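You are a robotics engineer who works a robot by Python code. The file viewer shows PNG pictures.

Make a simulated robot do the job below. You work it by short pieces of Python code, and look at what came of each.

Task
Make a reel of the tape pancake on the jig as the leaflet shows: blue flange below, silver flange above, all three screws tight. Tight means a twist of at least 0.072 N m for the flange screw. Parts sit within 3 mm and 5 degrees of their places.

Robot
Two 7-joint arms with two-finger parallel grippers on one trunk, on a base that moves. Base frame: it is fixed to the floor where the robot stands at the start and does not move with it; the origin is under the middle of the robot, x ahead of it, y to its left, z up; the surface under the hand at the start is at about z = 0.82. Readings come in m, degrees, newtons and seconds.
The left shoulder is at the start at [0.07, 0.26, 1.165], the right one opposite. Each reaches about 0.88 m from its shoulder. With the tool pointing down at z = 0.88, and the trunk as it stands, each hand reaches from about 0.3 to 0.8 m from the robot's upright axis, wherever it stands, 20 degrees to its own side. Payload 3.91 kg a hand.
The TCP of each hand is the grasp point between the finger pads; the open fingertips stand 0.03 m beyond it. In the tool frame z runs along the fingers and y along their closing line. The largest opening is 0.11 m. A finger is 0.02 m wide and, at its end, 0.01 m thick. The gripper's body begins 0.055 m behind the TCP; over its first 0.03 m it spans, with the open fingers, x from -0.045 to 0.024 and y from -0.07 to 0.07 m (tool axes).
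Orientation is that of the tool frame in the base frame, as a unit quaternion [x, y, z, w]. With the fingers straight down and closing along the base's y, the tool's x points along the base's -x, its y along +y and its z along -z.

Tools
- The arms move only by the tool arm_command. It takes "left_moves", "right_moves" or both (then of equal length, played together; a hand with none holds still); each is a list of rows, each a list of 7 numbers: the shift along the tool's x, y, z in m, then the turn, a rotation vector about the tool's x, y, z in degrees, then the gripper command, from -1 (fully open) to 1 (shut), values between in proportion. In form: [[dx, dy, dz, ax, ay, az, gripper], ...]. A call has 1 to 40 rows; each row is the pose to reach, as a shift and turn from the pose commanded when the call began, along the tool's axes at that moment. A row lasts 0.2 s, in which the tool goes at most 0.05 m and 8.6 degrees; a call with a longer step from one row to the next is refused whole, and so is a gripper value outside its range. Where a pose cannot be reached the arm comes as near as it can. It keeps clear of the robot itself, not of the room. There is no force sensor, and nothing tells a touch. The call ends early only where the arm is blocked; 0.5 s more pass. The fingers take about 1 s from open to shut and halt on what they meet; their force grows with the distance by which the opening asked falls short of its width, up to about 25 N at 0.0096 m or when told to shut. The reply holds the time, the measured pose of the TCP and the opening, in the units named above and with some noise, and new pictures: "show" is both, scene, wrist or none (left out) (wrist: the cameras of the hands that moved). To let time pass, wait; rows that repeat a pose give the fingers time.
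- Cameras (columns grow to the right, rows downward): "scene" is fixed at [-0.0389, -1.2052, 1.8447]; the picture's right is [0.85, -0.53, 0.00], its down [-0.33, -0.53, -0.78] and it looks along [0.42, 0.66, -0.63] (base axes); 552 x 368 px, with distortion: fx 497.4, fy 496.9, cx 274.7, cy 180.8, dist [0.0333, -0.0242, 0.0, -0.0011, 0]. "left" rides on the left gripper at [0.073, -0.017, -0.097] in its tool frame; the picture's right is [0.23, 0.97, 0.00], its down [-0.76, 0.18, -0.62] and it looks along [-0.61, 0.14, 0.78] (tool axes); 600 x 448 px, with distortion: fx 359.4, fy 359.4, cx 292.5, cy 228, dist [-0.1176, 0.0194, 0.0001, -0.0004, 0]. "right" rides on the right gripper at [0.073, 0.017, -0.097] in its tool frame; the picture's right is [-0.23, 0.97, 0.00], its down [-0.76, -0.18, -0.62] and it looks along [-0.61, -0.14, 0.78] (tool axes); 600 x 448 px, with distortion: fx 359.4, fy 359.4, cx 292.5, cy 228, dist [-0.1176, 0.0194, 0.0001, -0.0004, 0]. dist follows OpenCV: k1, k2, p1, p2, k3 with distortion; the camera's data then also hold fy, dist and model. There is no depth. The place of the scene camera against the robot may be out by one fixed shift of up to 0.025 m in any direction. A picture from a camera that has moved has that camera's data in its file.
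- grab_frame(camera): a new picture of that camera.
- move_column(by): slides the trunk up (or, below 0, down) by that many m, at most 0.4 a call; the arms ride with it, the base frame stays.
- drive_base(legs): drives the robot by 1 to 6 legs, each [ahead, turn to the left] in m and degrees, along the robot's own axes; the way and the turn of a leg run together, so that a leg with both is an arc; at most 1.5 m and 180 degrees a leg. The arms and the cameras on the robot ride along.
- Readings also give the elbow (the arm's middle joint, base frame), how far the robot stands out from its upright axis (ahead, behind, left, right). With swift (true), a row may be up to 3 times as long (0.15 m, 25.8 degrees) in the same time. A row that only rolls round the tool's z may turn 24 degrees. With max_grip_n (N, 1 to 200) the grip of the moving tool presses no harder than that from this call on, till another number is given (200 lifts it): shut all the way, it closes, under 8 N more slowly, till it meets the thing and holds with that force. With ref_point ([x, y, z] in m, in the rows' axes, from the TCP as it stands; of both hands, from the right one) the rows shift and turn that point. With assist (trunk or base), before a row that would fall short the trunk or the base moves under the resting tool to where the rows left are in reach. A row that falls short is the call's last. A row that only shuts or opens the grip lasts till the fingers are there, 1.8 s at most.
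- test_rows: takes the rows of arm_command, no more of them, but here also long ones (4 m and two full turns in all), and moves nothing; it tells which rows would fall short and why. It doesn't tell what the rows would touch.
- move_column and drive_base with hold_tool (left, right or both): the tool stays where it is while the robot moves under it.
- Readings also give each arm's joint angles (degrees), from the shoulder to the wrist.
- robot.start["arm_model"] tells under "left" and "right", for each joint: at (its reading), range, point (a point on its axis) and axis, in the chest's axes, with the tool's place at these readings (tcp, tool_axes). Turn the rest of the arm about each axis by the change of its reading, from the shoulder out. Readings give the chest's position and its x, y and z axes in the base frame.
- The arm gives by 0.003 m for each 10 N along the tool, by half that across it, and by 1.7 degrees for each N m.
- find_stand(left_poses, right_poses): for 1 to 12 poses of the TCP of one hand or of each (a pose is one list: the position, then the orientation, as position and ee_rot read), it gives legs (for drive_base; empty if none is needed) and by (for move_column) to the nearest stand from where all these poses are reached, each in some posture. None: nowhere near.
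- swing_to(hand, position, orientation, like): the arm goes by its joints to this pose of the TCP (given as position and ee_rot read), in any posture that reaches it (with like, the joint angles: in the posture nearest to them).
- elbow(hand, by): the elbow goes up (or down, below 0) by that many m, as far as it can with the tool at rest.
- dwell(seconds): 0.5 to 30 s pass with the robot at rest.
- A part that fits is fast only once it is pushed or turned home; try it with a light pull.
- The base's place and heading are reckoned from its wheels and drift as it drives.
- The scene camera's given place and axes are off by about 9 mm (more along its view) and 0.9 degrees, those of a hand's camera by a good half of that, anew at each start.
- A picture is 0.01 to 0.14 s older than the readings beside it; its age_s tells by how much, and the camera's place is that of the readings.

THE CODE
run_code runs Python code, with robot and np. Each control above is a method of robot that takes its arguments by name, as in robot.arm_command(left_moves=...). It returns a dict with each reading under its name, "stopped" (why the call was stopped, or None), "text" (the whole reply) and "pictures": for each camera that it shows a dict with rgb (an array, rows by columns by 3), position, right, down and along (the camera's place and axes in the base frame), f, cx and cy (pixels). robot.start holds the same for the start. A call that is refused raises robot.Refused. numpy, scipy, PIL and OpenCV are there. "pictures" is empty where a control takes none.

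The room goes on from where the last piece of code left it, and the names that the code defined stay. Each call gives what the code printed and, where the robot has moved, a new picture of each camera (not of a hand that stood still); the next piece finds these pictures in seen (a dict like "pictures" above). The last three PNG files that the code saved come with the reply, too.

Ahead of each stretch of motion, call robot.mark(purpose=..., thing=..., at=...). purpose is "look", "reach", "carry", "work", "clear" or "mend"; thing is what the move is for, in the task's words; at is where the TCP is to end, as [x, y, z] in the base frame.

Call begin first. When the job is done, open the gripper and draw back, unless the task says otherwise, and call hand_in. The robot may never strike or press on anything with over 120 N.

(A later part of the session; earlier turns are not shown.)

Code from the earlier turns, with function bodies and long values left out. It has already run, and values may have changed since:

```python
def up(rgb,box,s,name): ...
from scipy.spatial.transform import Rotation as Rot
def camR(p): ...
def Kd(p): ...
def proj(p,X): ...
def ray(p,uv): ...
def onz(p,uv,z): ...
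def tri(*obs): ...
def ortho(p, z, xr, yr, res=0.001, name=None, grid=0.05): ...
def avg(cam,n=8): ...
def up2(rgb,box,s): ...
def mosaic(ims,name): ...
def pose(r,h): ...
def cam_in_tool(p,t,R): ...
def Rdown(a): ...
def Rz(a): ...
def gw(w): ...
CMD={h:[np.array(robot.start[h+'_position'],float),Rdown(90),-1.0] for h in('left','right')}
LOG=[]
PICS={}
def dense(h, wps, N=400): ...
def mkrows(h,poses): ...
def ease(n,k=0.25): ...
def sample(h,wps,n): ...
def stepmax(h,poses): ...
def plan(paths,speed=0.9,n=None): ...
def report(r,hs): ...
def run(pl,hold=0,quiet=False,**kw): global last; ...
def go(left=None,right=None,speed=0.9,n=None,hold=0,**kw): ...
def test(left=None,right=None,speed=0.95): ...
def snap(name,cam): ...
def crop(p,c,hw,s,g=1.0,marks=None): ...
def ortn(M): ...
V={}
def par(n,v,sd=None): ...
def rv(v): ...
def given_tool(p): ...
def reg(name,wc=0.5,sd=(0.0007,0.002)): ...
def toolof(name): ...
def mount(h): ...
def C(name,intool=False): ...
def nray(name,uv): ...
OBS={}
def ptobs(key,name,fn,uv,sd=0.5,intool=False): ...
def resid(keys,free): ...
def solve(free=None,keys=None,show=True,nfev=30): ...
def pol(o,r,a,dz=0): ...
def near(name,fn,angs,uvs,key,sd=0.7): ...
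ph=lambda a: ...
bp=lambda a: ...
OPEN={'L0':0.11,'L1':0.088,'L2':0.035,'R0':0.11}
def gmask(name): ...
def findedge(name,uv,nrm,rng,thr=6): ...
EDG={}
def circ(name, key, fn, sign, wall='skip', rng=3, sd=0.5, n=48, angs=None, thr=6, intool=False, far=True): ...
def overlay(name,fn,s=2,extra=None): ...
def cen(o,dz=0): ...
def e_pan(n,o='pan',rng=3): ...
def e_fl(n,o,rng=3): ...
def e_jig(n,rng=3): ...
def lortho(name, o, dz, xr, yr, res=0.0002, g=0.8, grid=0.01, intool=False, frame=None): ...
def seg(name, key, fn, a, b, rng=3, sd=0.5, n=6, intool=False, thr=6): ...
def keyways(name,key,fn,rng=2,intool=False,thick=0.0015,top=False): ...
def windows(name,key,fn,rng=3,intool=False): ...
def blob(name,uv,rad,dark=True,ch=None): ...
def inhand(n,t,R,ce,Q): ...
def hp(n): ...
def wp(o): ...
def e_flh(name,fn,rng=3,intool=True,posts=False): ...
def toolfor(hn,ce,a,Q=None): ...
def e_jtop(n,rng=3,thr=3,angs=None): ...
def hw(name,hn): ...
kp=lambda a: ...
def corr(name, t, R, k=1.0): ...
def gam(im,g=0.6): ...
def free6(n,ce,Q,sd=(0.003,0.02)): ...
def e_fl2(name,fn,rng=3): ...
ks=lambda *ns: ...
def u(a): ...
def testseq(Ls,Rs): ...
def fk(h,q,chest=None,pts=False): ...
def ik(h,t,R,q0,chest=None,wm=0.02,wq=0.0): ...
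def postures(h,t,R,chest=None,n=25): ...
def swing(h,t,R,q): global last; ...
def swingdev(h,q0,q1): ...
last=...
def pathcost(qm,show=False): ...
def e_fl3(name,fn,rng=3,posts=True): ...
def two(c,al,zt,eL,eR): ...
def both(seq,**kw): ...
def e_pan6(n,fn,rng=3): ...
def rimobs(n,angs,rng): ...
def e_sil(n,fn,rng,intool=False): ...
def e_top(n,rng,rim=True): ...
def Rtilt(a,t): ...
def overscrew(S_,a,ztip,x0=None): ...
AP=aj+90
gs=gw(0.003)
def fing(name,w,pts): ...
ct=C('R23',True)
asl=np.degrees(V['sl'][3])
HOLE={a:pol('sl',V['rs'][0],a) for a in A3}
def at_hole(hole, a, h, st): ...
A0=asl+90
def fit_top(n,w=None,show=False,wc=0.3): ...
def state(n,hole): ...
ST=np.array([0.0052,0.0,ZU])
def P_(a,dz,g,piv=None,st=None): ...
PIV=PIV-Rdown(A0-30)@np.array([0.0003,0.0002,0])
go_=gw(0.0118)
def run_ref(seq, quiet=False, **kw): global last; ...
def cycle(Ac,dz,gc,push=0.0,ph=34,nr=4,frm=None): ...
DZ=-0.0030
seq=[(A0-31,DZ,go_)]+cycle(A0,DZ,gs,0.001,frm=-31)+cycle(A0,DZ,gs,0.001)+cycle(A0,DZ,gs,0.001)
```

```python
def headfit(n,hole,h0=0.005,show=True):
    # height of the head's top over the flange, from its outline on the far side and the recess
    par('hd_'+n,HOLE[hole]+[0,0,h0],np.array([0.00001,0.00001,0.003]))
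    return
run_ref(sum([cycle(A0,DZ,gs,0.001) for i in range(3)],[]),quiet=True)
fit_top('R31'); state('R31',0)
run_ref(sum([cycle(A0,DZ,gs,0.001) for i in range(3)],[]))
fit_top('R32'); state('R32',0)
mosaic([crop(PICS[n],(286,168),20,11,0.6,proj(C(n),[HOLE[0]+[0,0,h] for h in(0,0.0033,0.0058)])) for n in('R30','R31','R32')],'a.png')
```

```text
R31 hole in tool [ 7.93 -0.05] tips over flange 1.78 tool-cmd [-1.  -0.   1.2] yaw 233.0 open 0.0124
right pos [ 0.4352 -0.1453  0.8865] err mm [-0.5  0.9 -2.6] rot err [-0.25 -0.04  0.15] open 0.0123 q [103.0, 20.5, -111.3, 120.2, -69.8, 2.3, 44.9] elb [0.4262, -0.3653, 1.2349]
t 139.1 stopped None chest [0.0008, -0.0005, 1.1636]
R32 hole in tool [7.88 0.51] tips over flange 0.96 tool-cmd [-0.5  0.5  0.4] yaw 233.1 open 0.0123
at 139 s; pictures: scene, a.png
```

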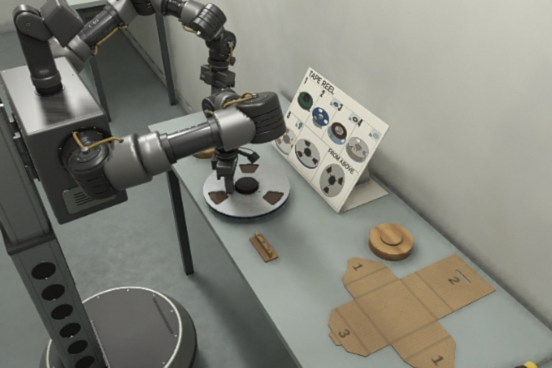

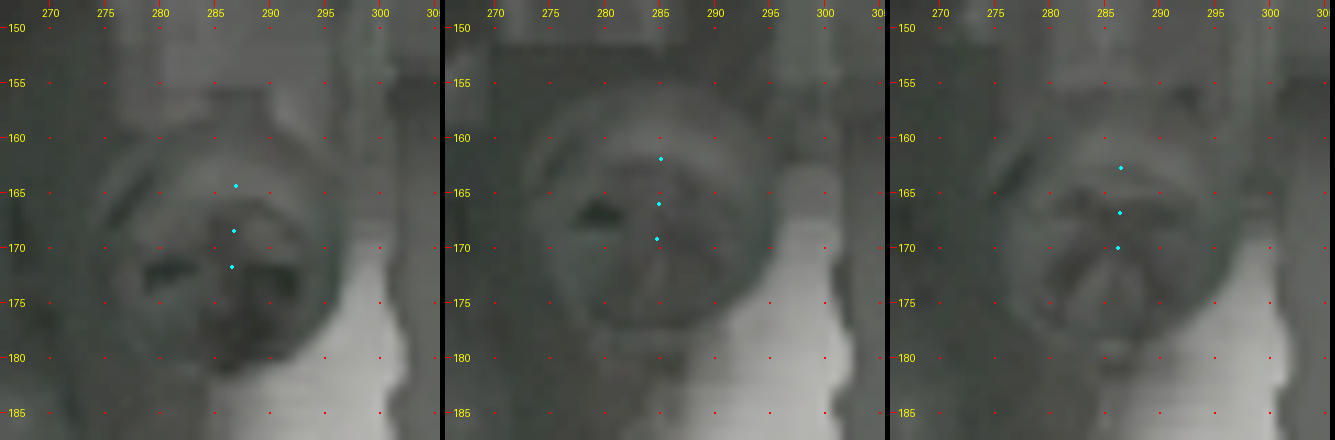

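```python
PIV=PIV+np.array([0.0004,0,0])
run_ref([(A0-34,DZ,go_)]+sum([cycle(A0,DZ,gs,0.0007) for i in range(3)],[]),quiet=True)
fit_top('R33'); state('R33',0)
run_ref(sum([cycle(A0,DZ,gs,0.0007) for i in range(3)],[]))
fit_top('R34'); state('R34',0)
def headview(n,hole,hs=(0,0.0033,0.0058),s=11,hw=20):
    p=dict(PICS[n]); m=proj(C(n),[HOLE[hole]+[0,0,h] for h in hs]); x,y=np.int32(m[1]); reg_=p['rgb'][y-12:y+12,x-10:x+10].astype(float); lo_,hi_=np.percentile(reg_,1),np.percentile(reg_,90)
    p['rgb']=np.clip((p['rgb']-lo_)/(hi_-lo_)*170+25,0,255).astype(np.uint8); return crop(p,m[1],hw,s,1.0,m)
mosaic([headview(n,0,s=8) for n in('R29','R32','R33','R34')],'a.png')
```

```text
R33 hole in tool [6.5  0.03] tips over flange 1.17 tool-cmd [-0.1 -0.9  0.7] yaw 232.9 open 0.0119
right pos [ 0.4358 -0.1456  0.8878] err mm [-0.3  0.6 -1.3] rot err [-0.11  0.04  0.01] open 0.0123 q [102.5, 20.6, -110.8, 120.0, -70.2, 2.2, 44.8] elb [0.4279, -0.3664, 1.2338]
t 159.8 stopped None chest [0.0013, -0.0009, 1.1652]
R34 hole in tool [7.32 1.21] tips over flange 1.57 tool-cmd [-0.1  0.6  1.1] yaw 232.9 open 0.0123
at 160 s; pictures: scene, a.png
```

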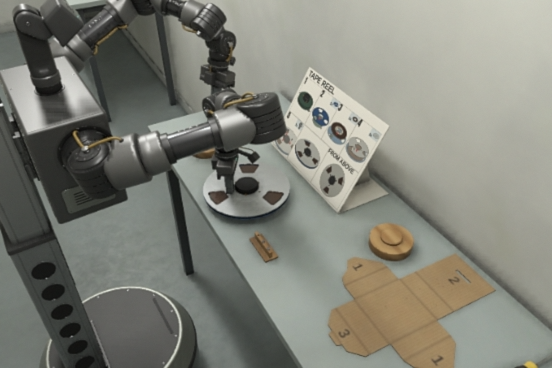

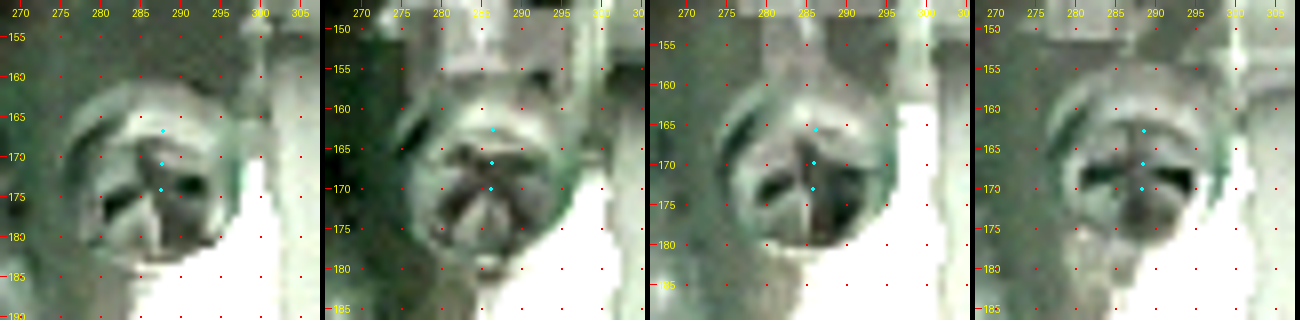

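```python
PIV0=PIV.copy()
def fit_rack(n,scr):
    p=snap(n,'right'); OPEN[n]=last['right_opening']; reg(n,0.3,(0.0012,0.002))
    cf=V['p_cfar']; ex=u(AP); ey=u(AP+90)
    for rng in(5,3,2):
        circ(n,'s_out',lambda:(cen('sl'),V['Rf'][0]),1,'top',min(rng,3),angs=np.arange(180,330,3),thr=30)
        for k in scr: circ(n,('rec',k),lambda k=k:(V['p_'+k],V['rrec'][0]),-1,'top',min(rng,2.5),n=16,thr=5,sd=0.8)
        for j,(a,b) in enumerate(RACK): seg(n,('rk',j),lambda:(np.zeros(3),np.eye(3)),a,b,rng,n=8,thr=8)
        solve(['d_'+n],ks(n),show=False)
    return toolof(n)
# rack outline, taken from the first pick's picture
c=C('R20'); zt=V['p_cfar'][2]
RACK=[(onz(c,(250,96.3),zt-0.003),onz(c,(450,54.8),zt-0.003)),(onz(c,(238.5,112),zt),onz(c,(250,147),zt)),(onz(c,(465.5,60),zt),onz(c,(465,92),zt))]
for j,(a,b) in enumerate(RACK):
    seg('R20',('tmp',j),lambda:(np.zeros(3),np.eye(3)),a,b,3,n=8,thr=8); e=EDG['R20',('tmp',j)]; del OBS['R20',('tmp',j)]
    X=onz(c,e,a[2]); m=X.mean(0); d=np.linalg.svd(X-m)[2][0]; s_=(X-m)@d; print(j,len(e),(np.linalg.norm(X-m-s_[:,None]*d,axis=1).max()*1000).round(2)); RACK[j]=(m+s_.min()*d,m+s_.max()*d)
def hover_screw(k,x0=0.0065,h=0.009):
    R=Rdown(AP); S_=V['p_'+k]; return np.array([S_[0],S_[1],V['p_bar'][2]+h+0.0336])-R[:,0]*x0,R
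w=hover_screw('s2'); t0=CMD['right'][0]
robot.mark(purpose='reach',thing='second flange screw',at=hover_screw('s2',h=0)[0].round(4).tolist())
go(right=[(t0+[-0.003,0,0.022],Rdown(A0-28),go_),(np.array([0.415,-0.30,0.912]),Rdown(AP-5),gw(0.016)),(*w,gw(0.016))],speed=0.8)
t,R=fit_rack('R35',('s1','s2')); print('screw top in tool',(R.T@(V['p_s2']-t)*1000).round(2),'bar',(R.T@(V['p_bar']-t)*1000).round(2),'tool-cmd',((t-CMD['right'][0])*1000).round(1))
overlay('R35',None,4).crop((100*4,30*4,440*4,230*4)).save('a.png')
```

```text
0 3 0.09
1 8 0.11
2 8 0.26
right pos [ 0.4104 -0.3747  0.8861] err mm [ 1.  -1.1 -0.3] rot err [ 0.11 -0.23  0.02] open 0.0154 q [107.9, 57.5, -119.2, 125.8, -73.0, -0.4, -21.0] elb [0.2901, -0.5644, 1.2203]
t 162.7 stopped None chest [0.0012, -0.0011, 1.1649]
screw top in tool [ 5.81  0.14 40.2 ] bar [ 10.26 -44.43  44.47] tool-cmd [0.6 0.  1.7]
at 163 s; pictures: scene, right, a.png
```

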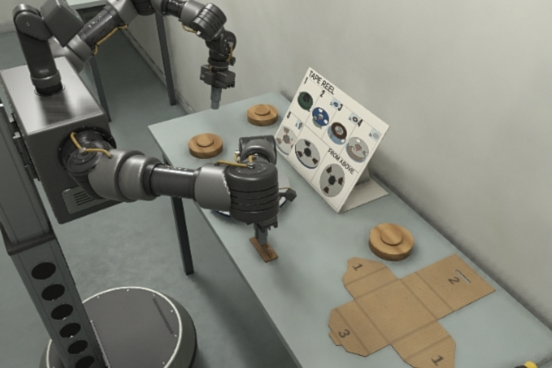

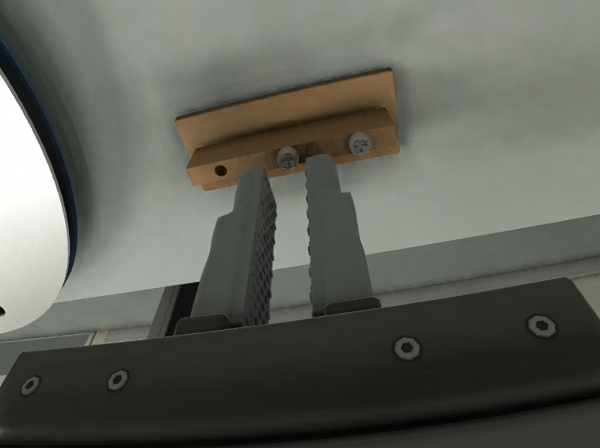

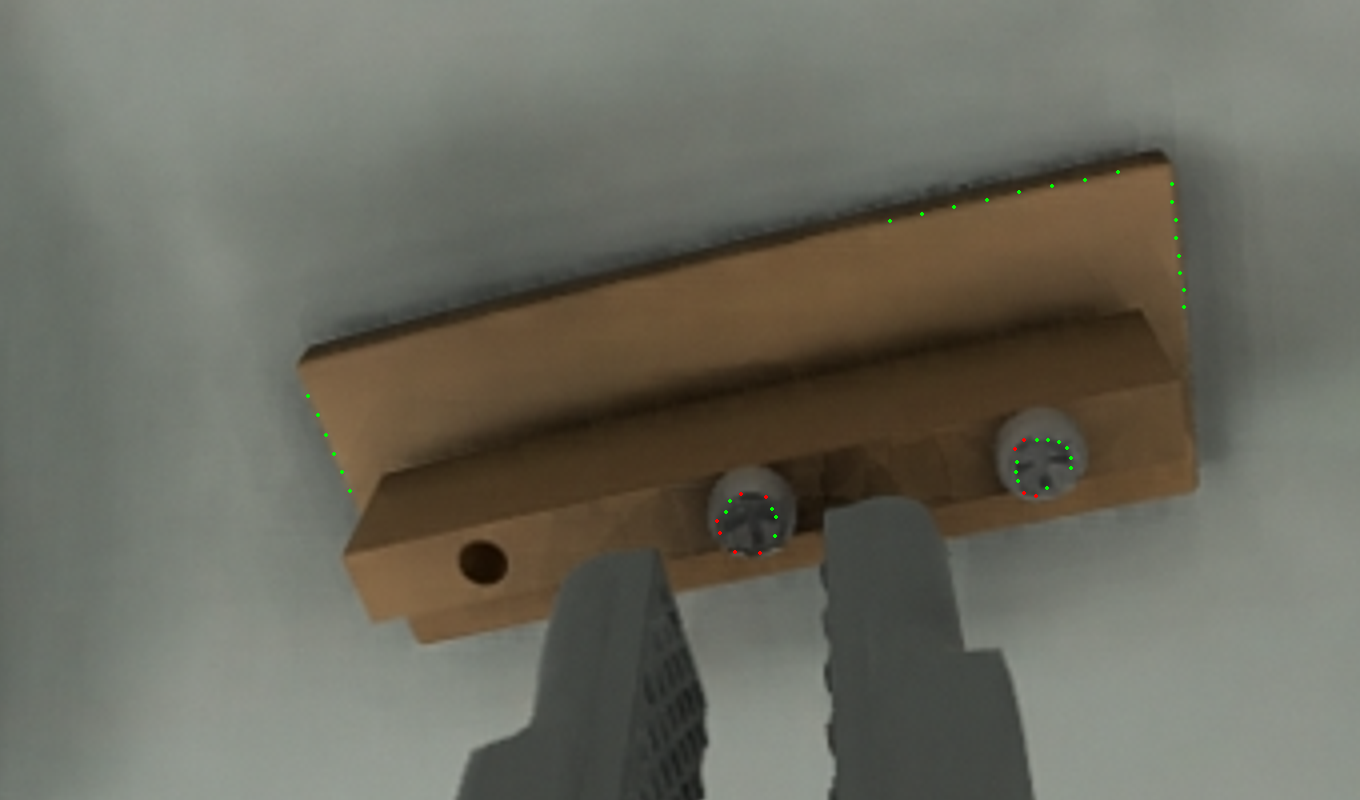

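```python
for hole,Ac in((120,asl+210),(240,asl-30)):
    for d in(-34,0,34):
        w=at_hole(hole,Ac+d,0.001,ST); q0=[105,20,-115,110,-68,5,10-(Ac+d-267)-20]; print(hole,d,*[np.round(x,1) for x in ik('right',*w,q0)])
tc,Rc_=CMD['right'][:2]; tgt=tc+Rc_@np.array([-0.0005,0.0,0.0102])
run({'right':[(tc+(tgt-tc)*k,Rc_,gw(0.016)) for k in(0.45,0.8,1.0,1.0)]+[(tgt,Rc_,gs)]})
p=snap('R36','right'); OPEN['R36']=last['right_opening']; reg('R36')
if 0.0074<last['right_opening']<0.009:
    robot.mark(purpose='carry',thing='second flange screw',at=at_hole(120,asl+210,0.003,ST)[0].round(4).tolist())
    run({'right':[(tgt+[0,0,dz],Rc_,gs) for dz in(0.004,0.012,0.025,0.036)]})
p=snap('R37','right'); OPEN['R37']=last['right_opening']; reg('R37')
mosaic([crop(PICS['R23'],(286,165),22,10,0.7),crop(PICS['R36'],(286,165),22,10,0.7),crop(PICS['R37'],(286,165),22,10,0.7)],'a.png')
```

```text
120 -34 [ 107.7   24.5 -122.1  106.4  -62.2    8.8  -93.5] 0.0 21.8
120 0 [ 104.5   25.7 -116.5  104.8  -67.4    7.6 -129.4] 0.0 16.6
120 34 [ 105.3   24.8 -118.2  104.1  -65.8    8.4 -163.2] 0.0 8.8
240 -34 [ 104.4   12.5 -116.6   97.8  -65.    10.9  151.6] 0.0 19.0
240 0 [ 102.6   12.9 -113.3   97.8  -68.1    9.5  117.3] 0.0 15.9
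240 34 [ 102.9   12.8 -113.5   98.7  -67.8    9.4   84.2] 0.0 16.2
right pos [ 0.4086 -0.3741  0.8765] err mm [-0.3 -0.5  0.3] rot err [-0.01 -0.23  0.02] open 0.0084 q [106.4, 57.4, -119.4, 125.3, -72.2, -1.8, -21.4] elb [0.2912, -0.5649, 1.216]
t 164.1 stopped None chest [0.0012, -0.001, 1.1649]
right pos [ 0.4093 -0.3727  0.9137] err mm [0.4 0.9 1.5] rot err [ 0.1  -0.35  0.02] open 0.0082 q [112.2, 57.7, -119.1, 127.2, -74.8, 3.0, -19.8] elb [0.2856, -0.5675, 1.2366]
t 165.3 stopped None chest [-0.0001, 0.0002, 1.1665]
at 165 s; pictures: scene, right, a.png
```

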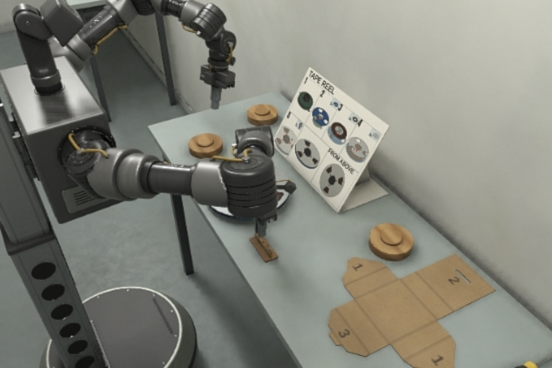

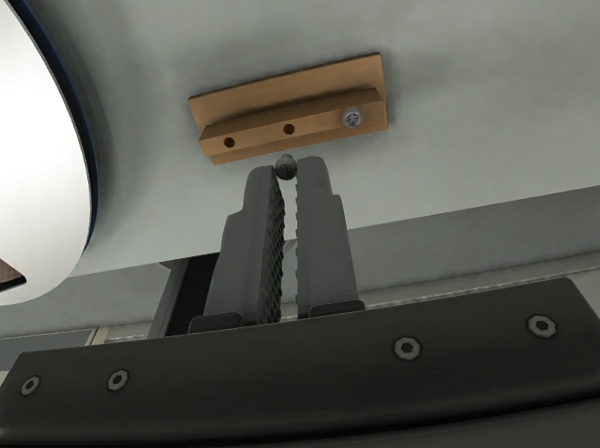

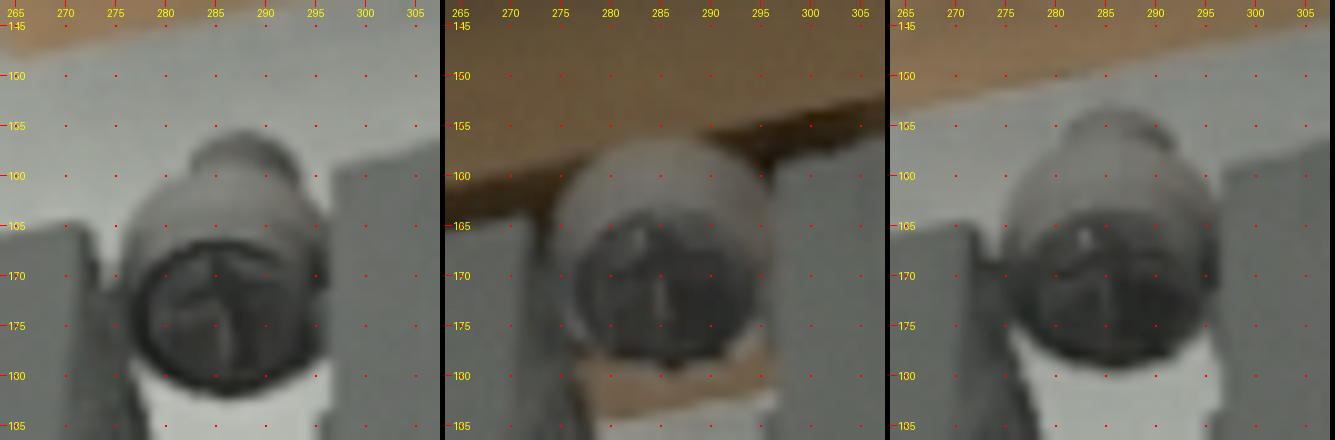

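```python
ST2=onz(ct,(285.4,171.4),0.03015); TIP=onz(ct,(286.3,157.8),0.0414); print(ST2*1000,TIP*1000)
A1=asl+210
w=at_hole(120,A1,0.0115,ST2)
go(right=[(np.array([0.47,-0.28,0.918]),Rdown(AP+70),gs),(w[0]+[0,-0.003,0.008],Rdown(A1-6),gs),(*w,gs)],speed=0.95)
fit_top('R38'); hl=state('R38',120)
overlay('R38','a.png'); crop(PICS['R38'],(286,160),30,12,0.6,proj(C('R38'),HOLE[120])).save('b.png')
```

```text
[ 6.53002254 -0.1924703  30.15      ] [ 6.49136024 -0.08624359 41.4       ]
right pos [ 0.5131 -0.2016  0.8993] err mm [ 0.2 -0.2 -0.8] rot err [-0.1   0.06 -0.25] open 0.0082 q [106.8, 25.2, -118.5, 105.2, -65.9, 9.3, -128.5] elb [0.414, -0.3961, 1.2552]
t 169.5 stopped None chest [0.0005, 0.0002, 1.1684]
R38 hole in tool [ 5.81 -0.63] tips over flange 12.42 tool-cmd [0.2 1.1 0.9] yaw 26.7 open 0.0082
at 170 s; pictures: scene, right, a.png, b.png
```

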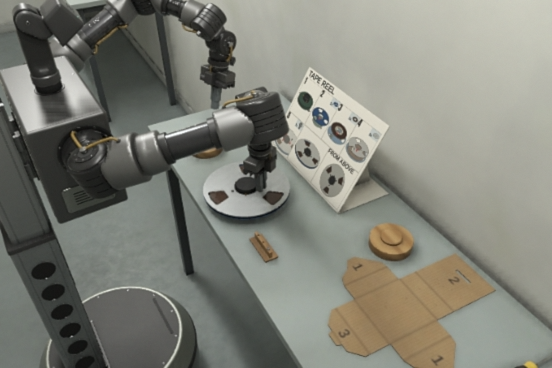

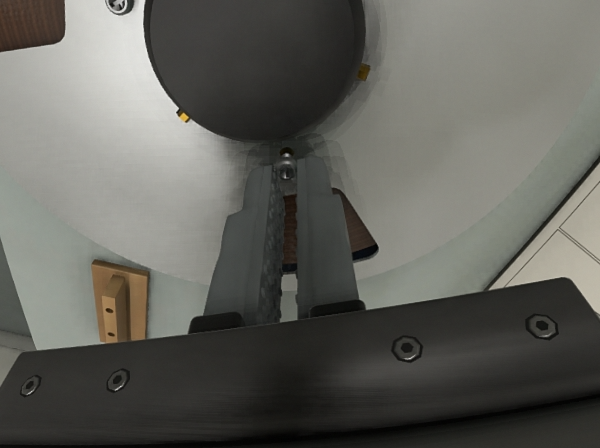

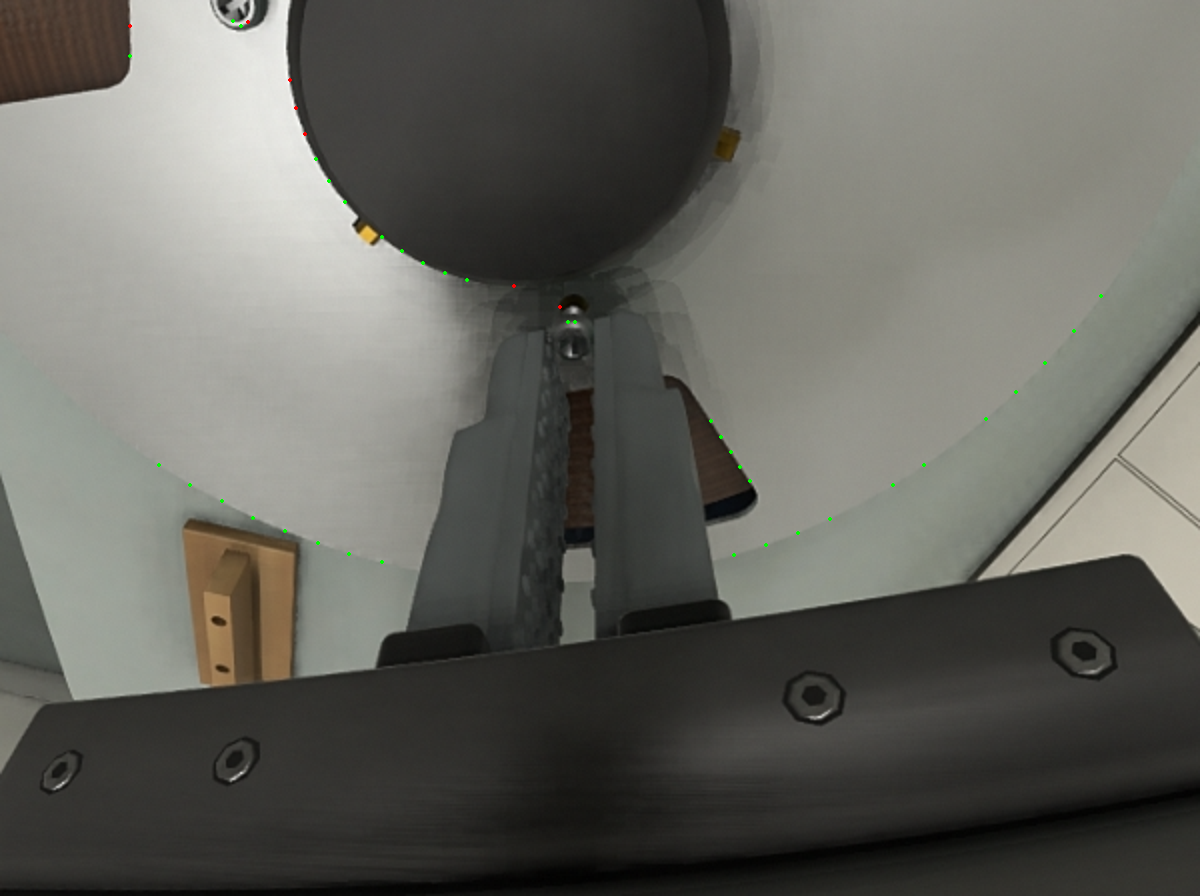

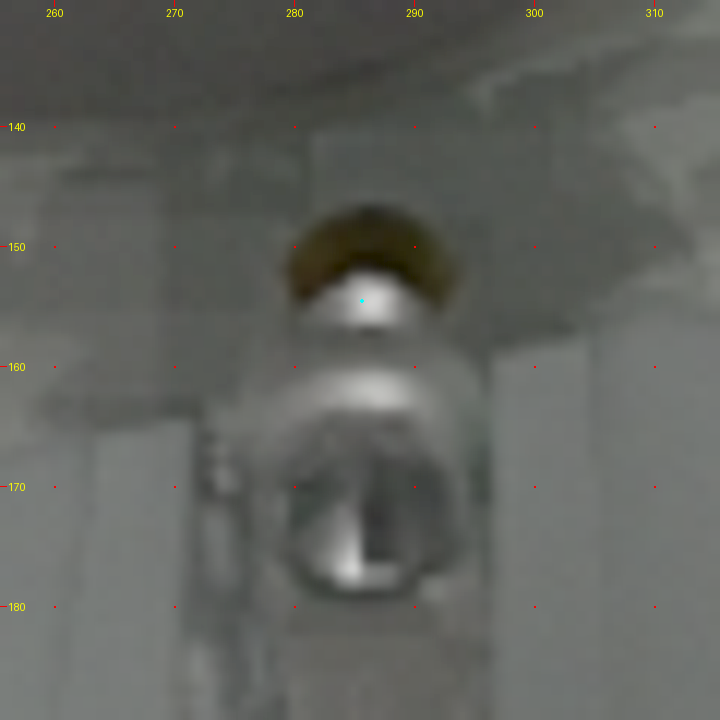

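```python
hv=onz(C('R38',True),(286.4,152.9),hl[2]/1000); print(hv*1000)
ST[0]=0.0065; tc,Rc_=CMD['right'][:2]
PIV=tc+Rc_@(ST+[0.7*(hv[0]-0.0065)-0.0001,0.7*(hv[1]+0.0001),0])+[0,0,-0.01242]   # commanded pivot for fingertips on the flange
robot.mark(purpose='work',thing='second flange screw',at=P_(A1,0.001,gs)[0].round(4).tolist())
run({'right':[P_(A1,h,gs) for h in(0.0105,0.008,0.006,0.0045)]+[P_(A1+d,h,gs) for d,h in((8,0.0035),(16,0.0025),(24,0.0016),(32,0.001))]})
fit_top('R39'); hl=state('R39',120)
mosaic([headview('R38',120),headview('R39',120)],'a.png')
```

```text
[ 6.50159097 -0.13596278 45.81793547]
right pos [ 0.516  -0.1988  0.8918] err mm [0.4 0.2 3.1] rot err [-0.06 -0.22 -0.01] open 0.0079 q [108.0, 23.6, -122.5, 104.8, -61.9, 9.8, -159.9] elb [0.4173, -0.3896, 1.2613]
t 171.5 stopped None chest [-0.0001, 0.0001, 1.1656]
R39 hole in tool [ 5.1  -0.48] tips over flange 3.82 tool-cmd [-1.3  1.3  3.8] yaw 59.1 open 0.0079
at 172 s; pictures: scene, right, a.png
```

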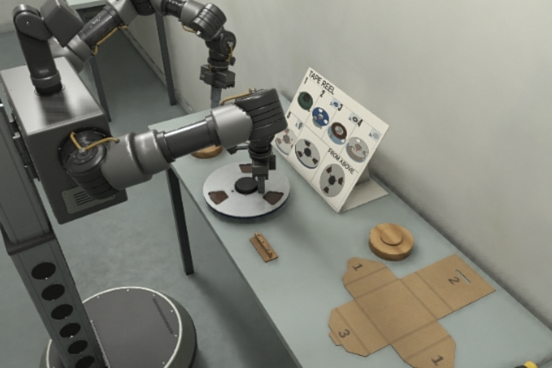

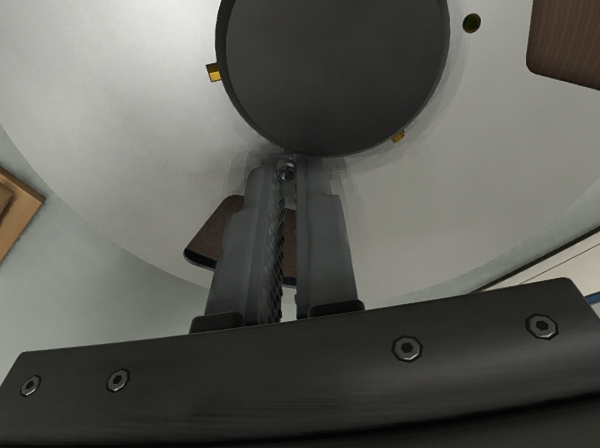

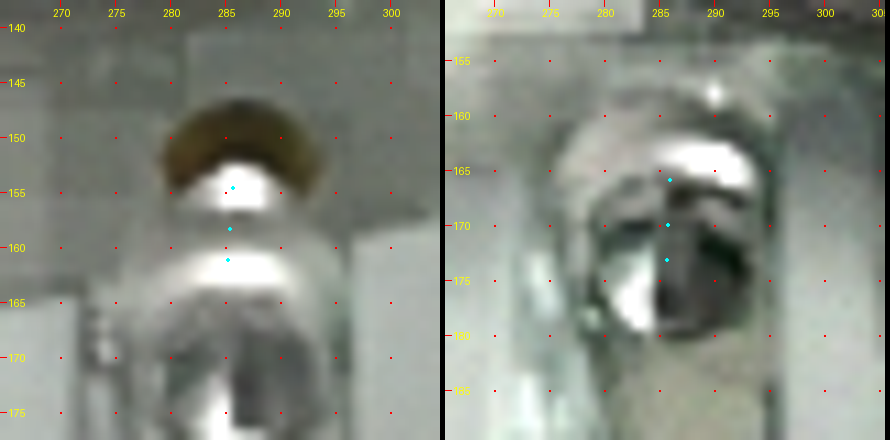

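```python
run({'right':[P_(A1+d,0.0012,gs) for d in np.linspace(32,-34,9)[1:]]+[P_(A1-34,0.0012,gs),P_(A1-34,0.0012,go_)]})
fit_top('R40'); hl=state('R40',120)
mosaic([headview('R29',0),headview('R40',120)],'a.png')
```

```text
right pos [ 0.5098 -0.2023  0.8875] err mm [ 0.6 -0.2 -1.4] rot err [-0.09 -0.08  0.04] open 0.0117 q [103.9, 26.2, -115.6, 105.8, -68.1, 6.7, -94.8] elb [0.4154, -0.401, 1.2368]
t 173.8 stopped None chest [0.0004, -0.0004, 1.1671]
R40 hole in tool [6.4  0.01] tips over flange 0.97 tool-cmd [-0.3  0.2  0.7] yaw 353.1 open 0.0117
at 174 s; pictures: scene, right, a.png
```

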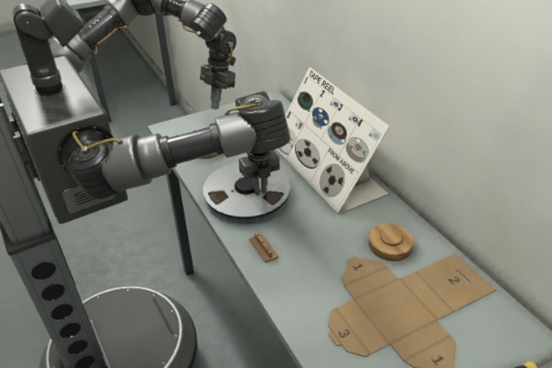

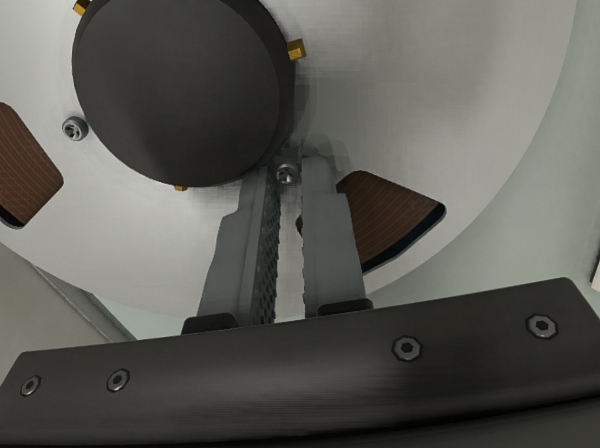

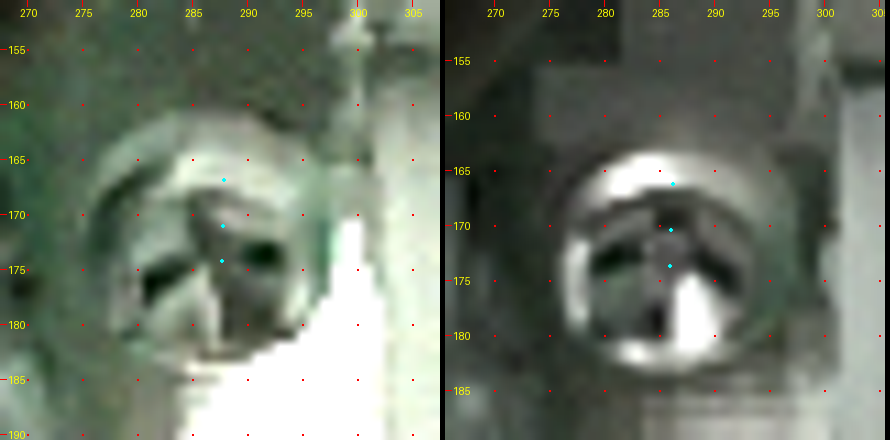

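```python
ST[0]=0.0067; PIV=PIV-Rdown(A1)[:,0]*0.0006; D1=0.0012
def ratchet(Ac,dz,n,gc,push=0.0,lead=False):
    seq=[(Ac-34,dz,go_)] if lead else []
    per=3
    for i in range(0,n,per):
        run_ref(seq+sum([cycle(Ac,dz,gc,push) for j in range(min(per,n-i))],[]),quiet=True); seq=[]
        if last['stopped']: break
ratchet(A1,D1,3,gs,0.001,True); ratchet(A1,D1,3,gs)
fit_top('R41'); state('R41',120)
mosaic([headview(n,120) for n in('R40','R41')],'a.png'); print(last['t'])
```

```text
R41 hole in tool [ 6.42 -0.01] tips over flange 1.26 tool-cmd [-0.4  1.   1. ] yaw 352.8 open 0.012
193.2
at 193 s; pictures: scene, a.png
```

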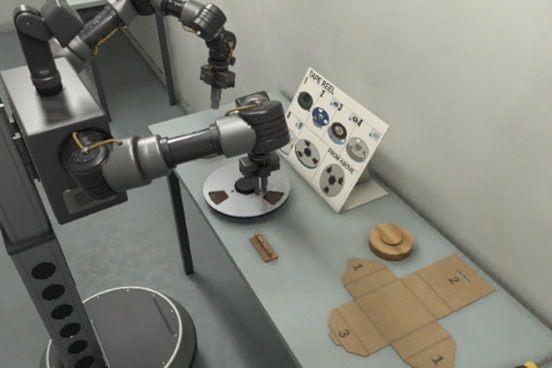

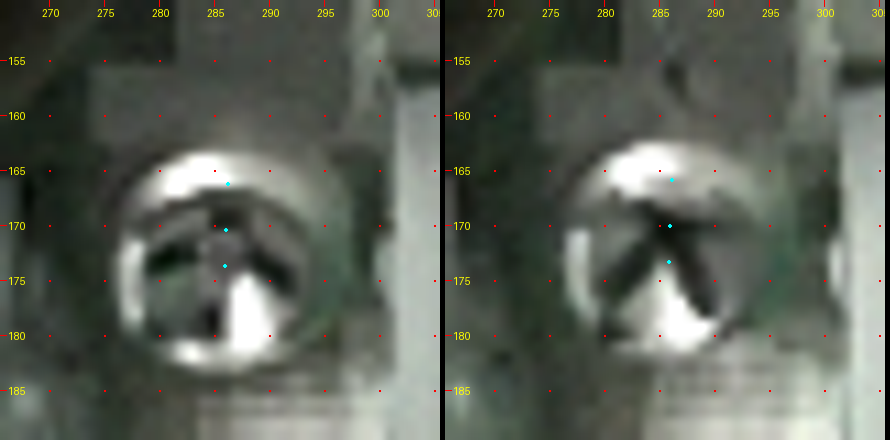

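```python
PIV=PIV-Rdown(A1)[:,0]*0.0004
ratchet(A1,D1,9,gs,0,True)
fit_top('R42'); state('R42',120); PIV1=PIV.copy()
mosaic([headview(n,120) for n in('R40','R41','R42')],'a.png'); print(last['t'])
```

```text
R42 hole in tool [ 7.03 -0.43] tips over flange 1.5 tool-cmd [-0.1  0.5  1.2] yaw 352.9 open 0.0113
222.0
at 222 s; pictures: scene, a.png
```

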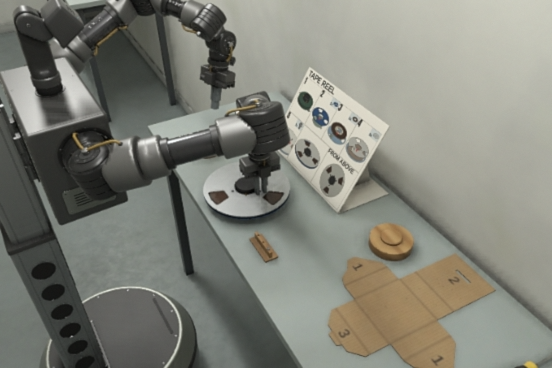

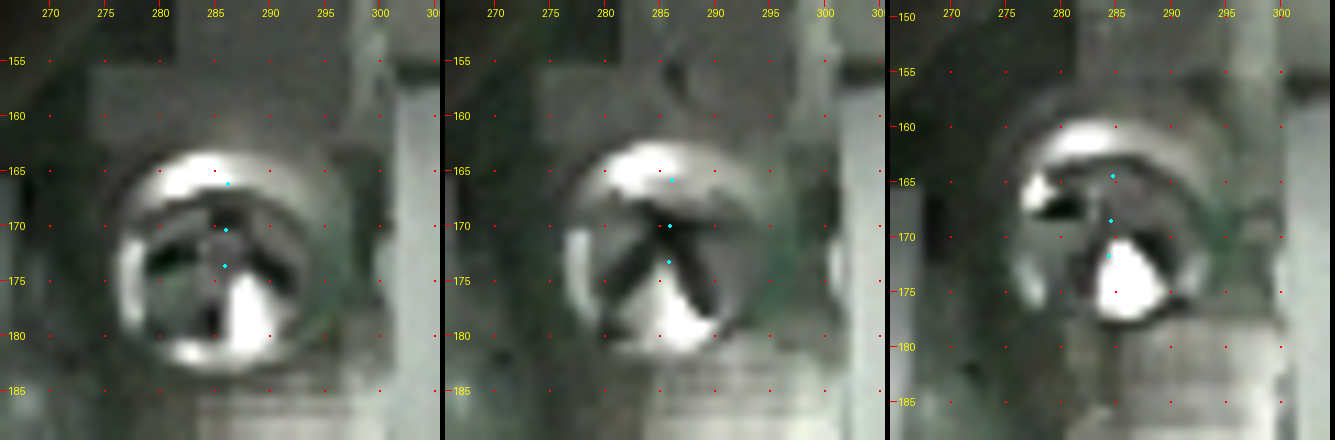

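```python
w=hover_screw('s1'); t0=CMD['right'][0]
robot.mark(purpose='reach',thing='third flange screw',at=hover_screw('s1',h=0)[0].round(4).tolist())
go(right=[(t0+[0,-0.004,0.022],Rdown(A1-38),go_),(np.array([0.425,-0.365,0.91]),Rdown(AP+12),gw(0.016)),(*w,gw(0.016))],speed=0.95)
t,R=fit_rack('R43',('s1',)); print('screw top in tool',(R.T@(V['p_s1']-t)*1000).round(2),'bar',(R.T@(V['p_bar']-t)*1000).round(2),'tool-cmd',((t-CMD['right'][0])*1000).round(1))
overlay('R43',None,4).crop((60*4,30*4,400*4,230*4)).save('a.png')
mosaic([crop(PICS[n],(288,160),22,10,0.7) for n in('R20','R35','R43')],'b.png')
```

```text
right pos [ 0.4053 -0.4039  0.8849] err mm [-2.3 -0.2 -1.5] rot err [ 0.11 -0.12  0.13] open 0.0153 q [110.7, 61.5, -122.1, 124.0, -73.3, 0.4, -27.0] elb [0.2664, -0.5835, 1.222]
t 225.3 stopped None chest [0.0005, -0.0001, 1.1627]
screw top in tool [ 7.26 -0.2  39.31] bar [ 12.08 -74.91  43.22] tool-cmd [-0.8 -0.2  0.6]
at 225 s; pictures: scene, right, a.png, b.png
```

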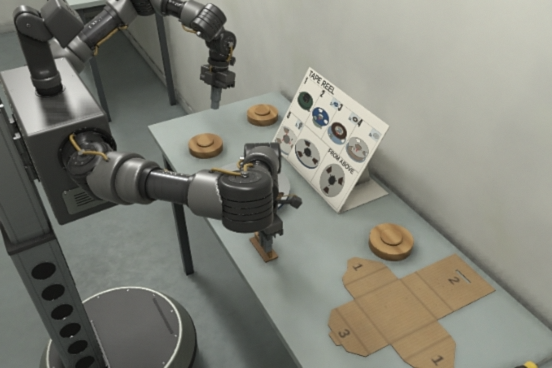

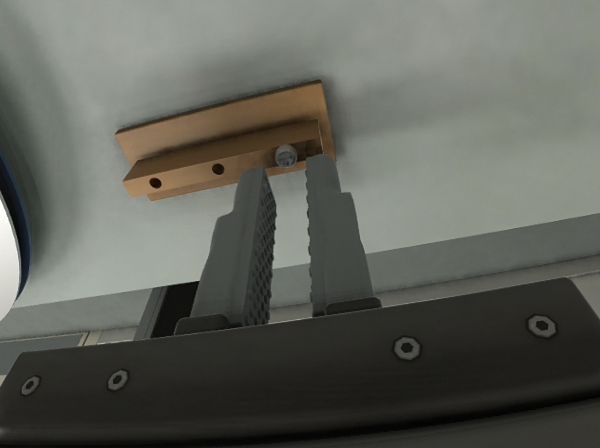

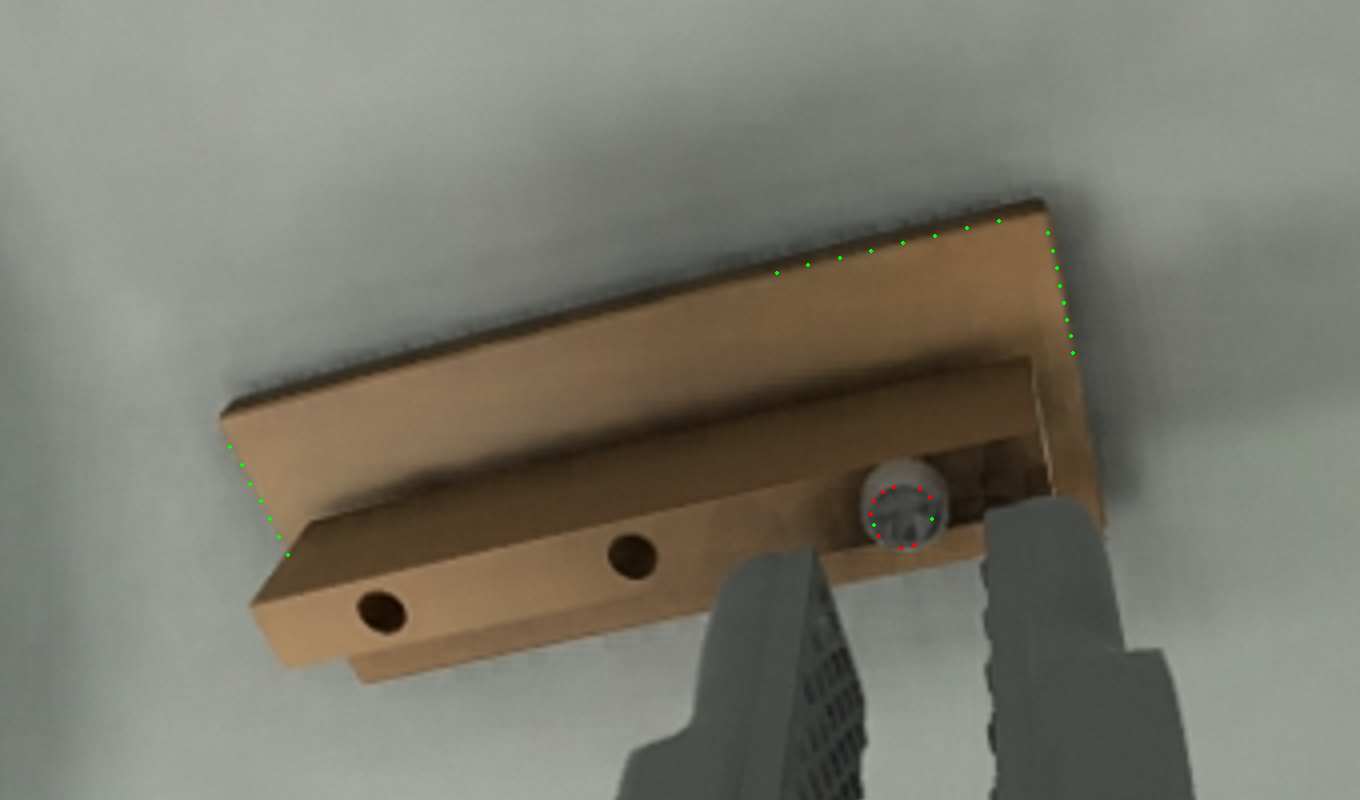

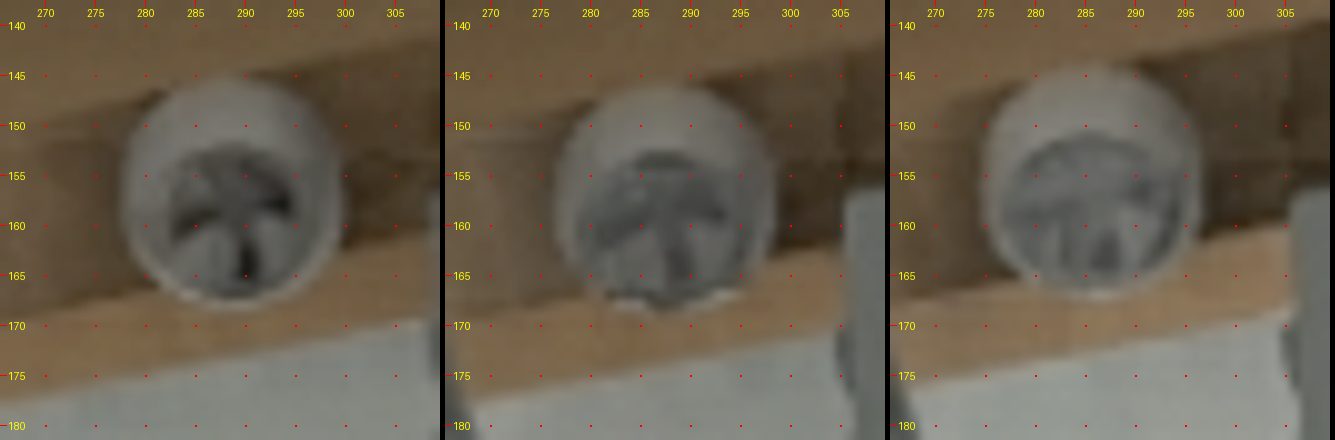

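```python
tc,Rc_=CMD['right'][:2]; tgt=tc+Rc_@np.array([0.0006,-0.0002,0.0108])
run({'right':[(tc+(tgt-tc)*k,Rc_,gw(0.016)) for k in(0.45,0.8,1.0,1.0)]+[(tgt,Rc_,gs)]})
p=snap('R44','right'); OPEN['R44']=last['right_opening']; reg('R44')
A2_=asl-30
if 0.0074<last['right_opening']<0.009:
    robot.mark(purpose='carry',thing='third flange screw',at=at_hole(240,A2_,0.003,ST)[0].round(4).tolist())
    run({'right':[(tgt+[0,0,dz],Rc_,gs) for dz in(0.004,0.012,0.025,0.036)]})
p=snap('R45','right'); OPEN['R45']=last['right_opening']; reg('R45')
mosaic([crop(PICS['R37'],(286,165),22,10,0.7),crop(PICS['R44'],(286,165),22,10,0.7),crop(PICS['R45'],(286,165),22,10,0.7)],'a.png')
```

```text
right pos [ 0.4065 -0.4034  0.8758] err mm [-1.7  0.2  0.2] rot err [ 0.11 -0.12  0.13] open 0.0083 q [109.1, 61.2, -122.2, 123.3, -72.3, -0.7, -27.5] elb [0.2703, -0.5773, 1.2136]
t 226.9 stopped None chest [-0.0, 0.0002, 1.1627]
right pos [ 0.4084 -0.4037  0.9114] err mm [ 0.2 -0.1 -0.2] rot err [ 0.11 -0.12  0.13] open 0.0083 q [114.7, 61.4, -121.5, 124.8, -75.6, 4.0, -26.2] elb [0.2612, -0.5798, 1.2333]
t 228.2 stopped None chest [-0.0, 0.0, 1.1637]
at 228 s; pictures: scene, right, a.png
```

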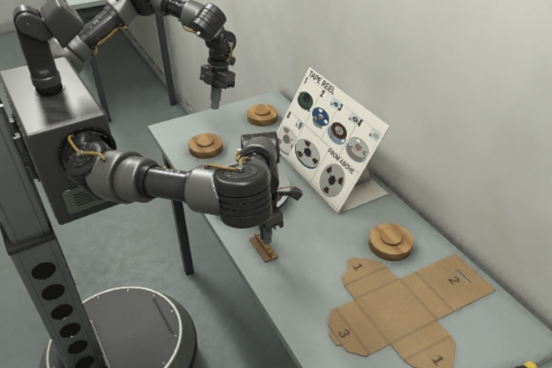

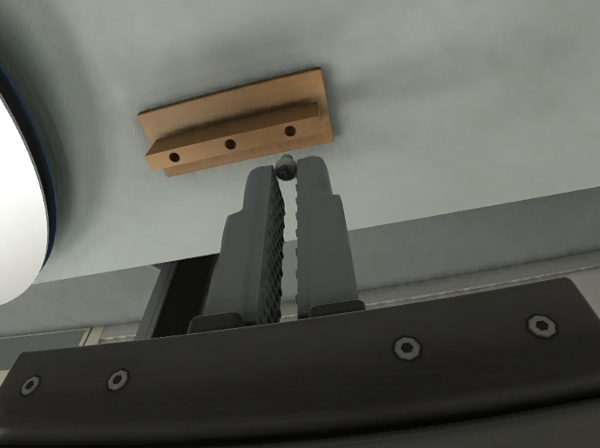

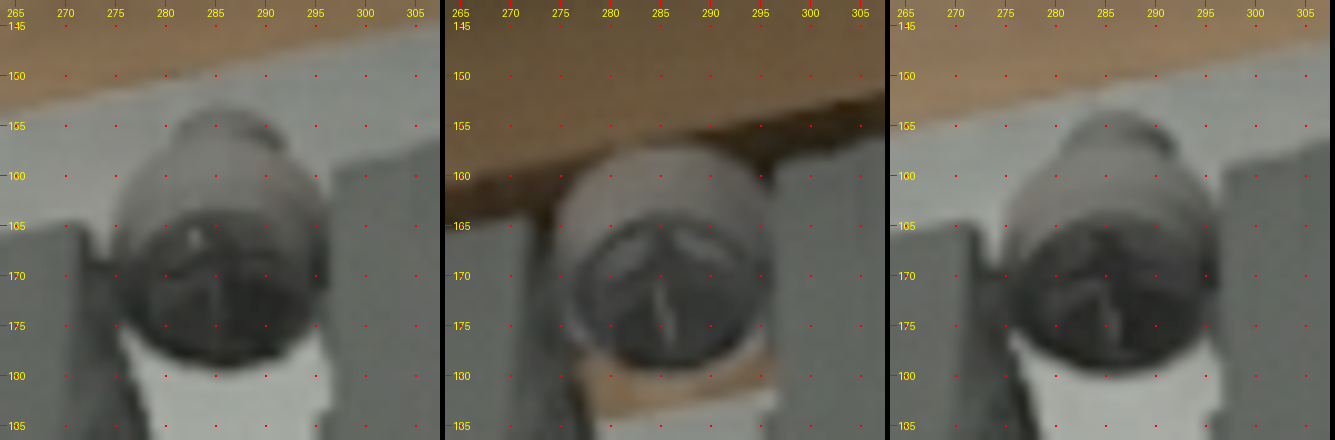

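```python
ST3=np.array([0.0063,-0.0002,0.03015]); w=at_hole(240,A2_,0.0115,ST3)
Wr=[(np.array([0.46,-0.26,0.924]),Rdown(AP-62),gs),(w[0]+[-0.002,-0.004,0.021],Rdown(A2_+5),gs),(*w,gs)]
test(right=Wr); go(right=Wr,speed=0.95)
fit_top('R46'); hl=state('R46',240)
overlay('R46','a.png'); crop(PICS['R46'],(286,160),30,12,0.6,proj(C('R46'),HOLE[240])).save('b.png')
```

```text
19 every row is in reach
right pos [ 0.5174 -0.109   0.8981] err mm [-0.1 -0.4 -2. ] rot err [0.36 0.06 0.22] open 0.0083 q [104.4, 13.3, -113.4, 98.7, -67.8, 10.9, 117.5] elb [0.4366, -0.3191, 1.2435]
t 232.5 stopped None chest [-0.0009, -0.0006, 1.1627]
R46 hole in tool [ 5.81 -0.61] tips over flange 11.74 tool-cmd [-0.6 -0.4  0.3] yaw 147.2 open 0.0083
at 233 s; pictures: scene, right, a.png, b.png
```

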